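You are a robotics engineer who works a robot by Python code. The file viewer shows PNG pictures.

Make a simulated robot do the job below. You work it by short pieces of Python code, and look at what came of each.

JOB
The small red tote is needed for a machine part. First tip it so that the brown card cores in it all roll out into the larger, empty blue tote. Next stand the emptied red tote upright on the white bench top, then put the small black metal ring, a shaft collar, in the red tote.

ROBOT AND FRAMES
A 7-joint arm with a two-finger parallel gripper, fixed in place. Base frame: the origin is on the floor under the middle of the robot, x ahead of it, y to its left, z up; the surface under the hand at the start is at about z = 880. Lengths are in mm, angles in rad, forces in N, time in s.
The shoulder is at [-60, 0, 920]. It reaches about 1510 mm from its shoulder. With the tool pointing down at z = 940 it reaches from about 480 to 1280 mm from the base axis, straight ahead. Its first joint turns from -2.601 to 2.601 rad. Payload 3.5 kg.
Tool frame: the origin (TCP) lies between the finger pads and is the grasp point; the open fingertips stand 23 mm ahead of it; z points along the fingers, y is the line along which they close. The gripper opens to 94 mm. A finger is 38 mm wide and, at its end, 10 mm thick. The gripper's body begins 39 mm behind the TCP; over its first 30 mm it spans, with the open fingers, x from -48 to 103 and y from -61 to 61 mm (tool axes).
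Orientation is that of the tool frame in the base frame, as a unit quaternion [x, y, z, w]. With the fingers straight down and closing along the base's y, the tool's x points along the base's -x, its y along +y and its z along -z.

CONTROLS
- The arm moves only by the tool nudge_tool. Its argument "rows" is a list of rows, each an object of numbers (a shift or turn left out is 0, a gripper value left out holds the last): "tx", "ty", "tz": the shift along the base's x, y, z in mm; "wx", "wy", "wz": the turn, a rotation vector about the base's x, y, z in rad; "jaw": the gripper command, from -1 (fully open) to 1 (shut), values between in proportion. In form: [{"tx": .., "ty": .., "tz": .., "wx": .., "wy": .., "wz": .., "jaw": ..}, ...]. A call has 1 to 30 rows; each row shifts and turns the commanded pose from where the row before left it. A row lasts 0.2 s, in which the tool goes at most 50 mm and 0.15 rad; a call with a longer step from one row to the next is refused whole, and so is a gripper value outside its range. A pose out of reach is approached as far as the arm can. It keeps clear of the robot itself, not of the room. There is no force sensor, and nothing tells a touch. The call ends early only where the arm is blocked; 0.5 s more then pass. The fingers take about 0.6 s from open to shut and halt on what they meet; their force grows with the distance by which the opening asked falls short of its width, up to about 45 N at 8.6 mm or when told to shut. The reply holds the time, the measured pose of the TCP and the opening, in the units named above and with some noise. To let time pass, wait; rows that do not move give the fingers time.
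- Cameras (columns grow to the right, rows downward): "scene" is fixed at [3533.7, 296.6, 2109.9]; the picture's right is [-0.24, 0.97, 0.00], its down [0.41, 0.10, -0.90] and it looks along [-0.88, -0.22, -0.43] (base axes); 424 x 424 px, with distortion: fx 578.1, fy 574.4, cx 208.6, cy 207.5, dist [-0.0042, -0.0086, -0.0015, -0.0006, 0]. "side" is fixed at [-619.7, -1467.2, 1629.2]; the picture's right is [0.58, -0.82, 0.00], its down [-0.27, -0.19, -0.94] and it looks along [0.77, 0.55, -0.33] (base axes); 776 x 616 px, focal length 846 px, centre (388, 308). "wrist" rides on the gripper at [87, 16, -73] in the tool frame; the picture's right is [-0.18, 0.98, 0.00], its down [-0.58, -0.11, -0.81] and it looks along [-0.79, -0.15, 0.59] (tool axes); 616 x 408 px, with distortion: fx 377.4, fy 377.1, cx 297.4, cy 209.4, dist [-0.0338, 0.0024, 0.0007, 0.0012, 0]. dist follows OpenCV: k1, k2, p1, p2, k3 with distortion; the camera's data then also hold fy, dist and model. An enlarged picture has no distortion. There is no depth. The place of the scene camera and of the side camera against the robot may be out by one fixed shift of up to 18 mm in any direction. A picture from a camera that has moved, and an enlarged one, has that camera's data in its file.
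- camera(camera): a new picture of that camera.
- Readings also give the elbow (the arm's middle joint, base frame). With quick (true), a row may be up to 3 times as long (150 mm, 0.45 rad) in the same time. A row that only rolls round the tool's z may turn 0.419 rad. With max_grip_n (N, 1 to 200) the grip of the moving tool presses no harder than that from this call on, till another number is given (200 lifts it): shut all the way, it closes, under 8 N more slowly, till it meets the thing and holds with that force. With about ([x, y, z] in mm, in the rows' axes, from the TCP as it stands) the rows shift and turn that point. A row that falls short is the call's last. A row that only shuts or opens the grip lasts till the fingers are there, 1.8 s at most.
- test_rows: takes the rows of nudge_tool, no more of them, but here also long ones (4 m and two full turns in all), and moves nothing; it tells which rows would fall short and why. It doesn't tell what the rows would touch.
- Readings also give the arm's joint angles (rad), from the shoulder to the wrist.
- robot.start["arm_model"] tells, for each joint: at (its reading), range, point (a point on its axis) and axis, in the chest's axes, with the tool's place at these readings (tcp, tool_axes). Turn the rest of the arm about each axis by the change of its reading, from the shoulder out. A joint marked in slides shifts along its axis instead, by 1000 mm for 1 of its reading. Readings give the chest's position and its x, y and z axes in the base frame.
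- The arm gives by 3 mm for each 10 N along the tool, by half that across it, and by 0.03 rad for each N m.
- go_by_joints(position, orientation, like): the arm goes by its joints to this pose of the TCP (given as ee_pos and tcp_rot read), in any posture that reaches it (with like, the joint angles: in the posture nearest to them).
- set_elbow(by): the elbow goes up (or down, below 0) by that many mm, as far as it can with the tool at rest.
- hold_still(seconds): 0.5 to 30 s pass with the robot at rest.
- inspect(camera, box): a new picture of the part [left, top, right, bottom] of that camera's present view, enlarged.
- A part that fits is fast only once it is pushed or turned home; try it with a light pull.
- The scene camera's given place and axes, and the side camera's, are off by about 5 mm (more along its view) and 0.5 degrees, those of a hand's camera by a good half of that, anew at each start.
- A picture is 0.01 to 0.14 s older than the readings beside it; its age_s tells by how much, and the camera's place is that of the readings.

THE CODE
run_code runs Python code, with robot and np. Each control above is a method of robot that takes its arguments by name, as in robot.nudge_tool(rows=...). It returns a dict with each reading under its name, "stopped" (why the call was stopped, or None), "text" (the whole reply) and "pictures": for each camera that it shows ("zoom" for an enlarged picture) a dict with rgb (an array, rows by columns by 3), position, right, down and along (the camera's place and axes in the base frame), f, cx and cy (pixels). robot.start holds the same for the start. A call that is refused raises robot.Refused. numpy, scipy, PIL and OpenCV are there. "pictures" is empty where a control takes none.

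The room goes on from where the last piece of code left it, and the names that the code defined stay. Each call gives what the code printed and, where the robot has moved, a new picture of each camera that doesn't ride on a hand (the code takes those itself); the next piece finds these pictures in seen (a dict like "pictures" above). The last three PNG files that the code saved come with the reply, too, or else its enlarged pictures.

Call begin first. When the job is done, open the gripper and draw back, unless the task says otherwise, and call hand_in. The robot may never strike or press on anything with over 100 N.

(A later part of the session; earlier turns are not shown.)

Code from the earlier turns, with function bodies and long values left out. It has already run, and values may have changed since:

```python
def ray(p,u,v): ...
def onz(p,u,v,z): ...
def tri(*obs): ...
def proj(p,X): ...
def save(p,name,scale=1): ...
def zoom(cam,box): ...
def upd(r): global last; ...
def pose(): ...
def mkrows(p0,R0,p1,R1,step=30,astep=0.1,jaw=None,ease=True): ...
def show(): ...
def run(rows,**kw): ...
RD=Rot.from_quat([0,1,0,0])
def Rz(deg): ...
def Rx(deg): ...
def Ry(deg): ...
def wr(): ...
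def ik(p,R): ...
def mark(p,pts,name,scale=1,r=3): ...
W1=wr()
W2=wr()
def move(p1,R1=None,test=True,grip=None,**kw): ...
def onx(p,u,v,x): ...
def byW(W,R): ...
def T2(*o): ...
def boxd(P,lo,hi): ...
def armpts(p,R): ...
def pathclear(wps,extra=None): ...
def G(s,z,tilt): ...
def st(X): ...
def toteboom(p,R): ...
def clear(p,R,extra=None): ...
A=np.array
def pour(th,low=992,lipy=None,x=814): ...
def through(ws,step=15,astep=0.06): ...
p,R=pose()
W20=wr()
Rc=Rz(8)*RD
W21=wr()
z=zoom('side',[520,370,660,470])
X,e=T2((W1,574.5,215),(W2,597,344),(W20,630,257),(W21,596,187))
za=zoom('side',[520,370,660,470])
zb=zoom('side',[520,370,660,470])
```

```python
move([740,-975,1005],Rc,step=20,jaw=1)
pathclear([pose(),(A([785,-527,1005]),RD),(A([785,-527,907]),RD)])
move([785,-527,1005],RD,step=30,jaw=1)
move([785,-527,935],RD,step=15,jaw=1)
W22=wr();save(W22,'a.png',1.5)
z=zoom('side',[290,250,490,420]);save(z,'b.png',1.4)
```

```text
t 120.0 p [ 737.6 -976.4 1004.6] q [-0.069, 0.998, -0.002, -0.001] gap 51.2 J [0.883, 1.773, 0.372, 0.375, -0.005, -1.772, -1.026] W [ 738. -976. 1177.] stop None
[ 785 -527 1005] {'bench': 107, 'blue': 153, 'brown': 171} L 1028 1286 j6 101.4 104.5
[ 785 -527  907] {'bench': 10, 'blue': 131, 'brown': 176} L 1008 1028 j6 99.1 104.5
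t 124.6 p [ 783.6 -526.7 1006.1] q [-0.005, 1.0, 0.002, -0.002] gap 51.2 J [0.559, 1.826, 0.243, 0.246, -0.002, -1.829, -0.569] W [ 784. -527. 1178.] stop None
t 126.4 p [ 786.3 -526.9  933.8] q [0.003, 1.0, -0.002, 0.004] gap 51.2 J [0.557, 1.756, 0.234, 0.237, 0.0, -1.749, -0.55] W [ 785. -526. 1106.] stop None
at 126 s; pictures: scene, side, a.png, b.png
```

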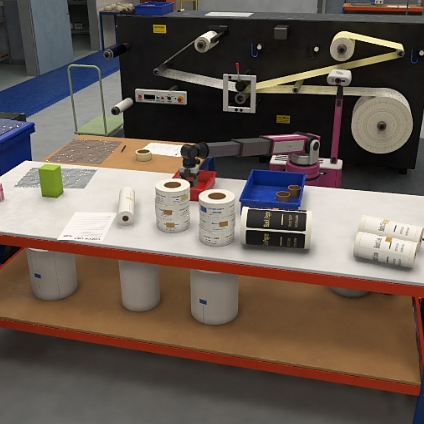

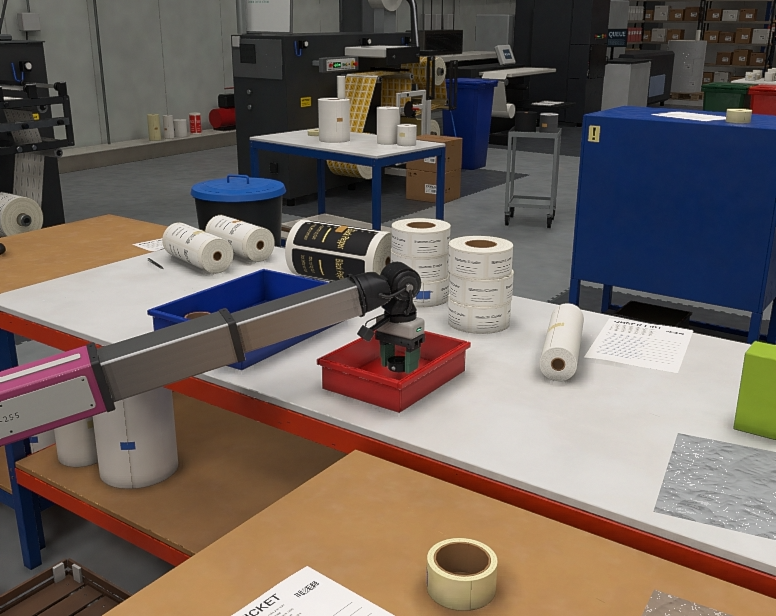

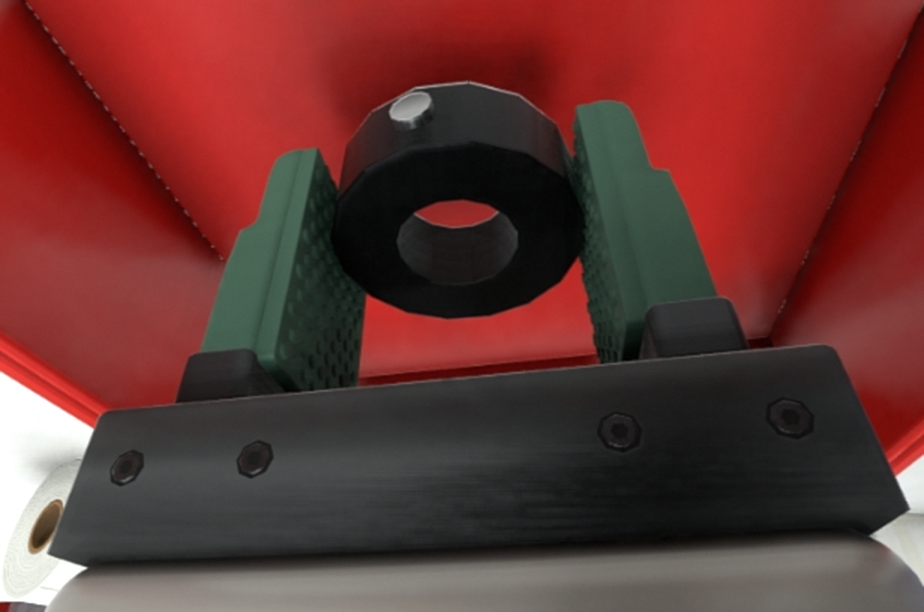

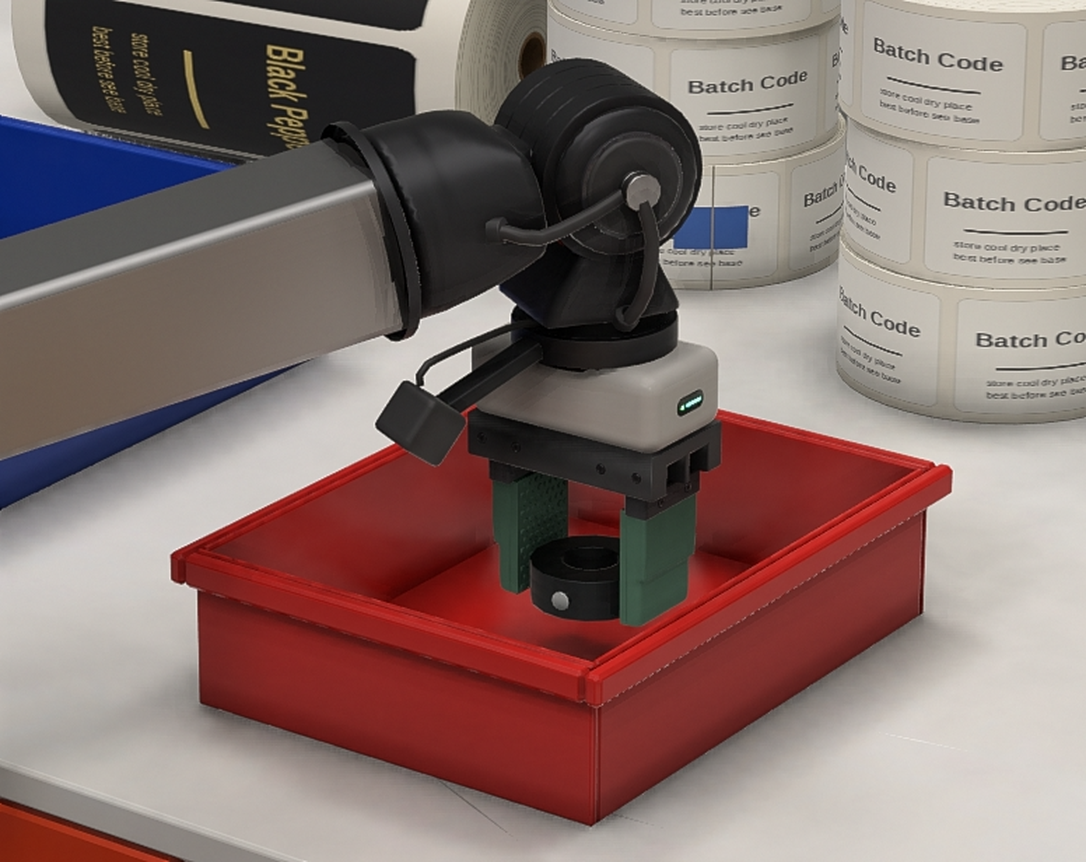

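```python
move([785,-527,911],RD,step=6,jaw=1)
zc=pose()[0][2]
for i in range(3):
    z0=pose()[0][2]
    run([dict(tz=-1.5,jaw=1)]*2)
    zc-=3
    if pose()[0][2]-zc>1.8: print('touch');break
W23=wr();save(W23,'a.png',1.5)
```

```text
t 127.9 p [ 784.4 -526.3  910.9] q [-0.001, 1.0, -0.001, -0.001] gap 51.2 J [0.557, 1.735, 0.232, 0.236, -0.005, -1.735, -0.559] W [ 785. -526. 1083.] stop None
t 128.6 p [ 783.7 -527.9  908.6] q [-0.001, 1.0, -0.001, -0.001] gap 51.2 J [0.557, 1.731, 0.232, 0.236, -0.005, -1.731, -0.56] W [ 784. -528. 1081.] stop None
t 129.2 p [ 783.5 -527.1  906.5] q [-0.001, 1.0, 0.0, -0.002] gap 51.2 J [0.557, 1.731, 0.232, 0.236, -0.003, -1.731, -0.559] W [ 784. -527. 1078.] stop None
t 129.8 p [ 784.  -527.3  906.2] q [-0.001, 1.0, 0.001, -0.002] gap 51.2 J [0.557, 1.73, 0.232, 0.236, -0.002, -1.733, -0.56] W [ 785. -528. 1078.] stop None
touch
at 130 s; pictures: scene, side, a.png
```

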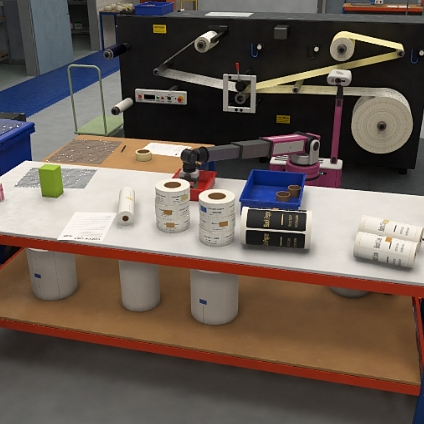

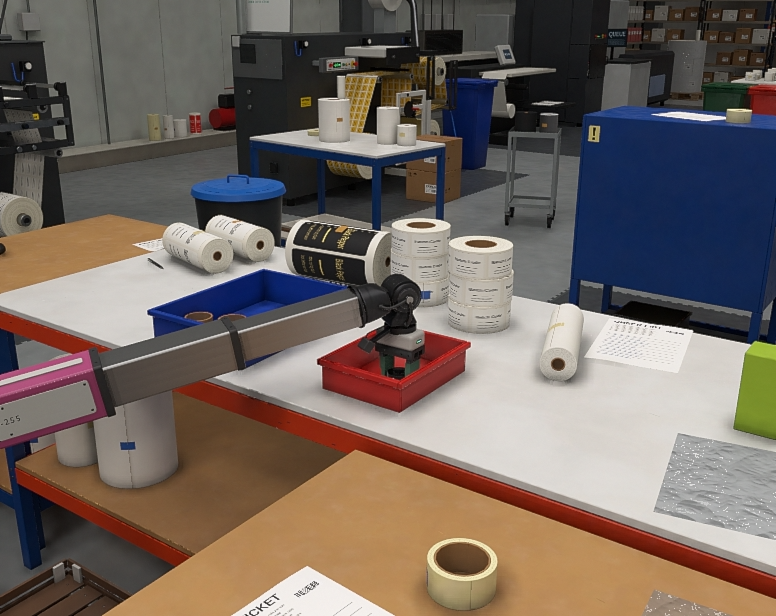

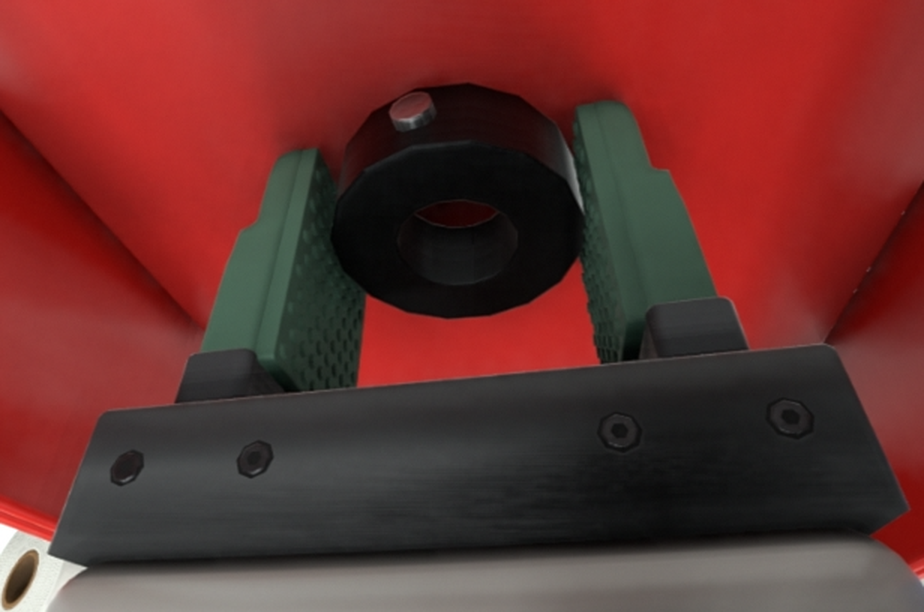

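```python
run([dict(tz=3.5,jaw=1)])
run([dict(jaw=-0.7)])
p,R=pose()
move([p[0],p[1],1030],RD,step=15,jaw=-0.7)
move([640,-540,1100],Ry(-5)*Rz(10)*RD,step=30,jaw=-1)
Wz=wr();save(Wz,'a.png',1.5)
move([560,-850,1200],Rz(10)*RD,step=40,jaw=-1)
upd(robot.hold_still(seconds=2))
z=zoom('side',[130,230,500,440]);save(z,'b.png',1.8)
z=zoom('scene',[155,140,325,240]);save(z,'c.png',3)
```

```text
t 130.3 p [ 784.  -527.7  906.8] q [-0.001, 1.0, 0.001, -0.002] gap 51.2 J [0.557, 1.73, 0.232, 0.236, -0.002, -1.731, -0.559] W [ 785. -528. 1079.] stop None
t 131.1 p [ 783.9 -527.9  906.7] q [-0.001, 1.0, 0.001, 0.0] gap 80.3 J [0.557, 1.73, 0.232, 0.236, -0.002, -1.73, -0.559] W [ 784. -528. 1079.] stop None
t 133.8 p [ 783.8 -528.  1029.7] q [-0.001, 1.0, 0.0, -0.002] gap 80.2 J [0.559, 1.847, 0.246, 0.248, -0.002, -1.85, -0.56] W [ 784. -528. 1202.] stop None
t 135.8 p [ 641.  -538.8 1099.2] q [-0.085, 0.995, -0.003, 0.044] gap 94.0 J [0.667, 1.955, 0.199, 0.202, 0.056, -1.885, -0.817] W [ 626. -539. 1271.] stop None
t 139.0 p [ 560.9 -850.  1201. ] q [-0.088, 0.996, 0.0, -0.001] gap 94.0 J [0.939, 1.977, 0.302, 0.304, -0.003, -1.979, -1.115] W [ 561. -850. 1373.] stop None
at 141 s; pictures: scene, side, a.png, b.png, c.png
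```

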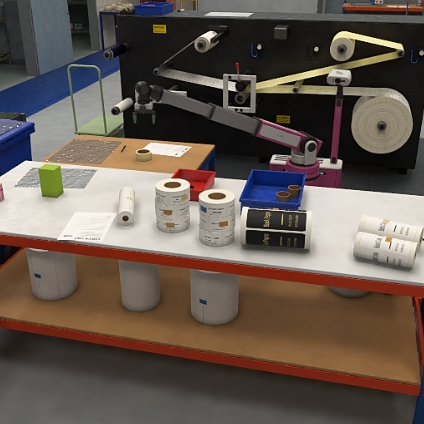

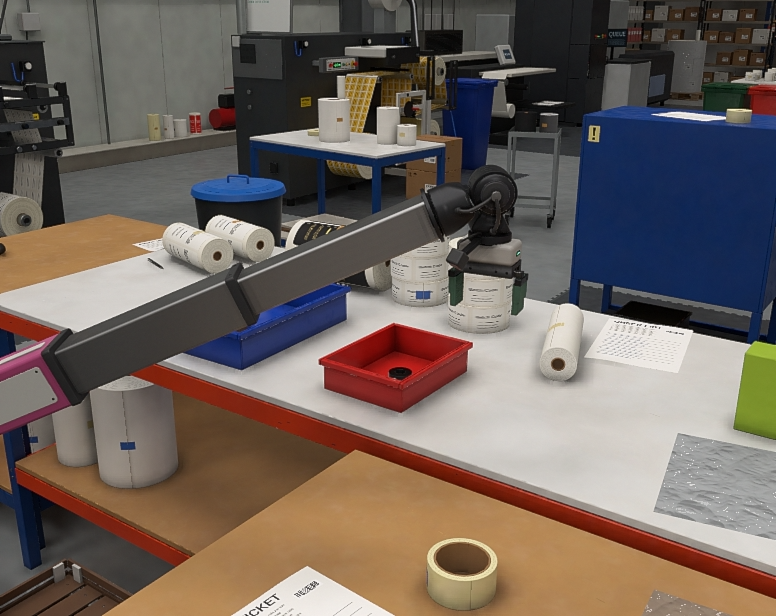

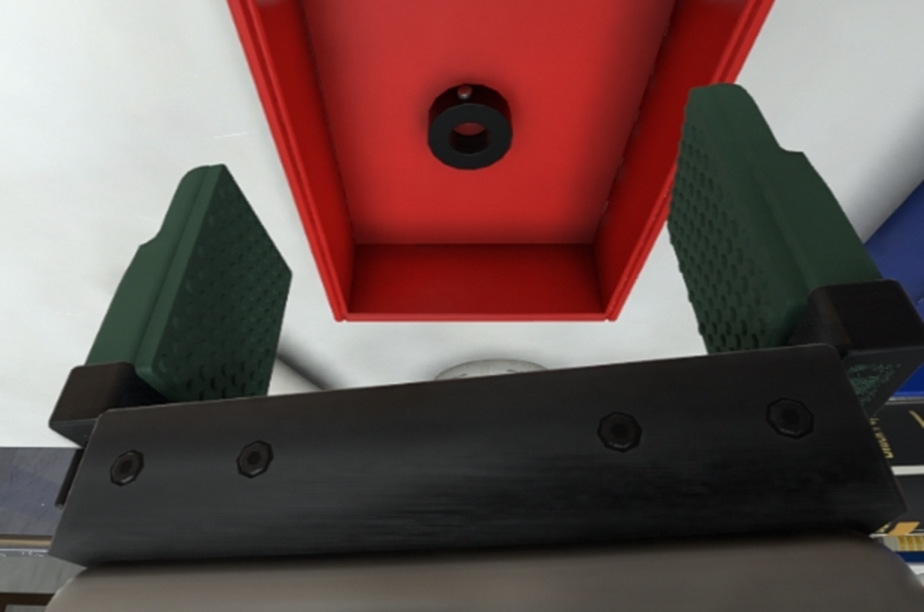

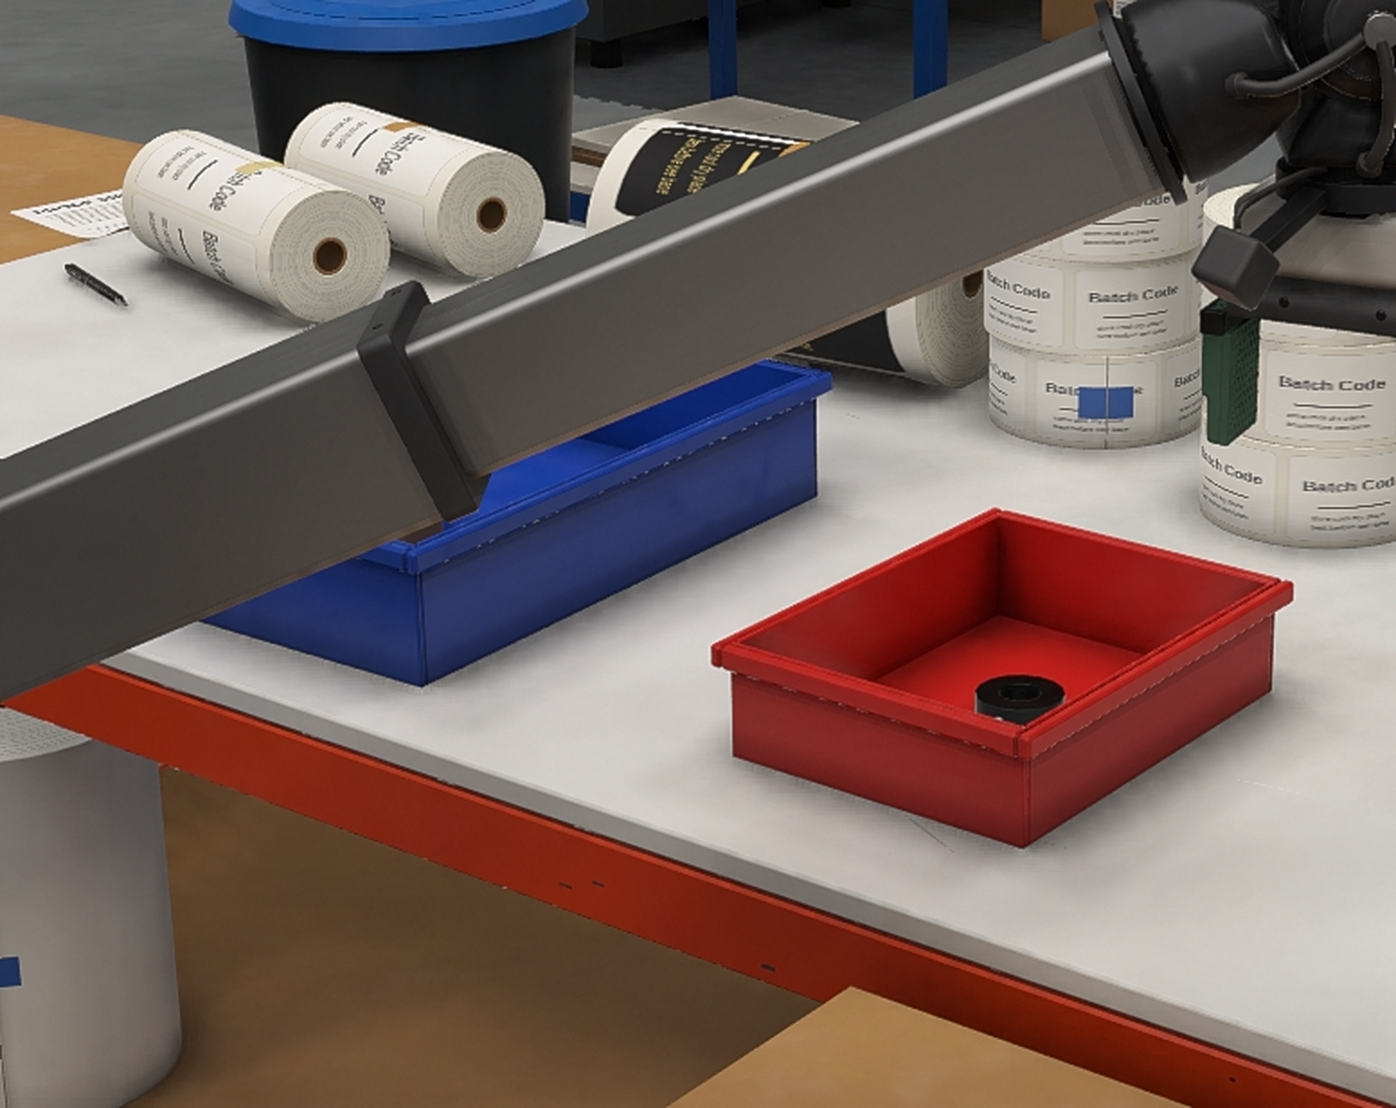

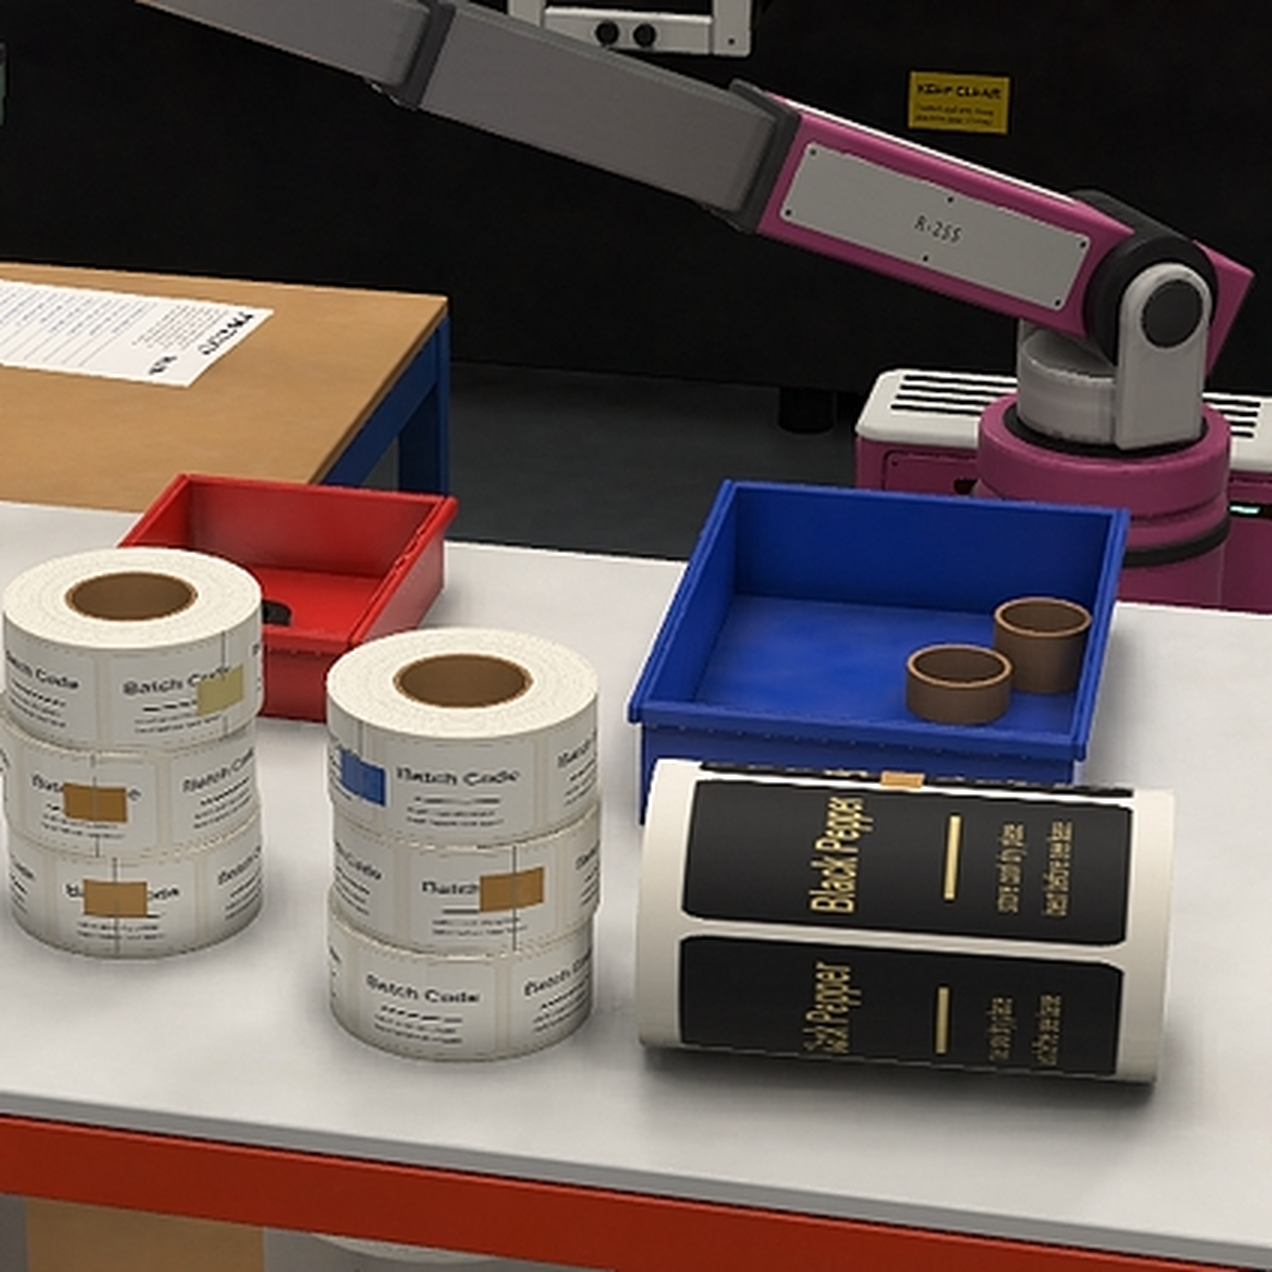

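Request:
hand_in()

```text
Handed in.
```

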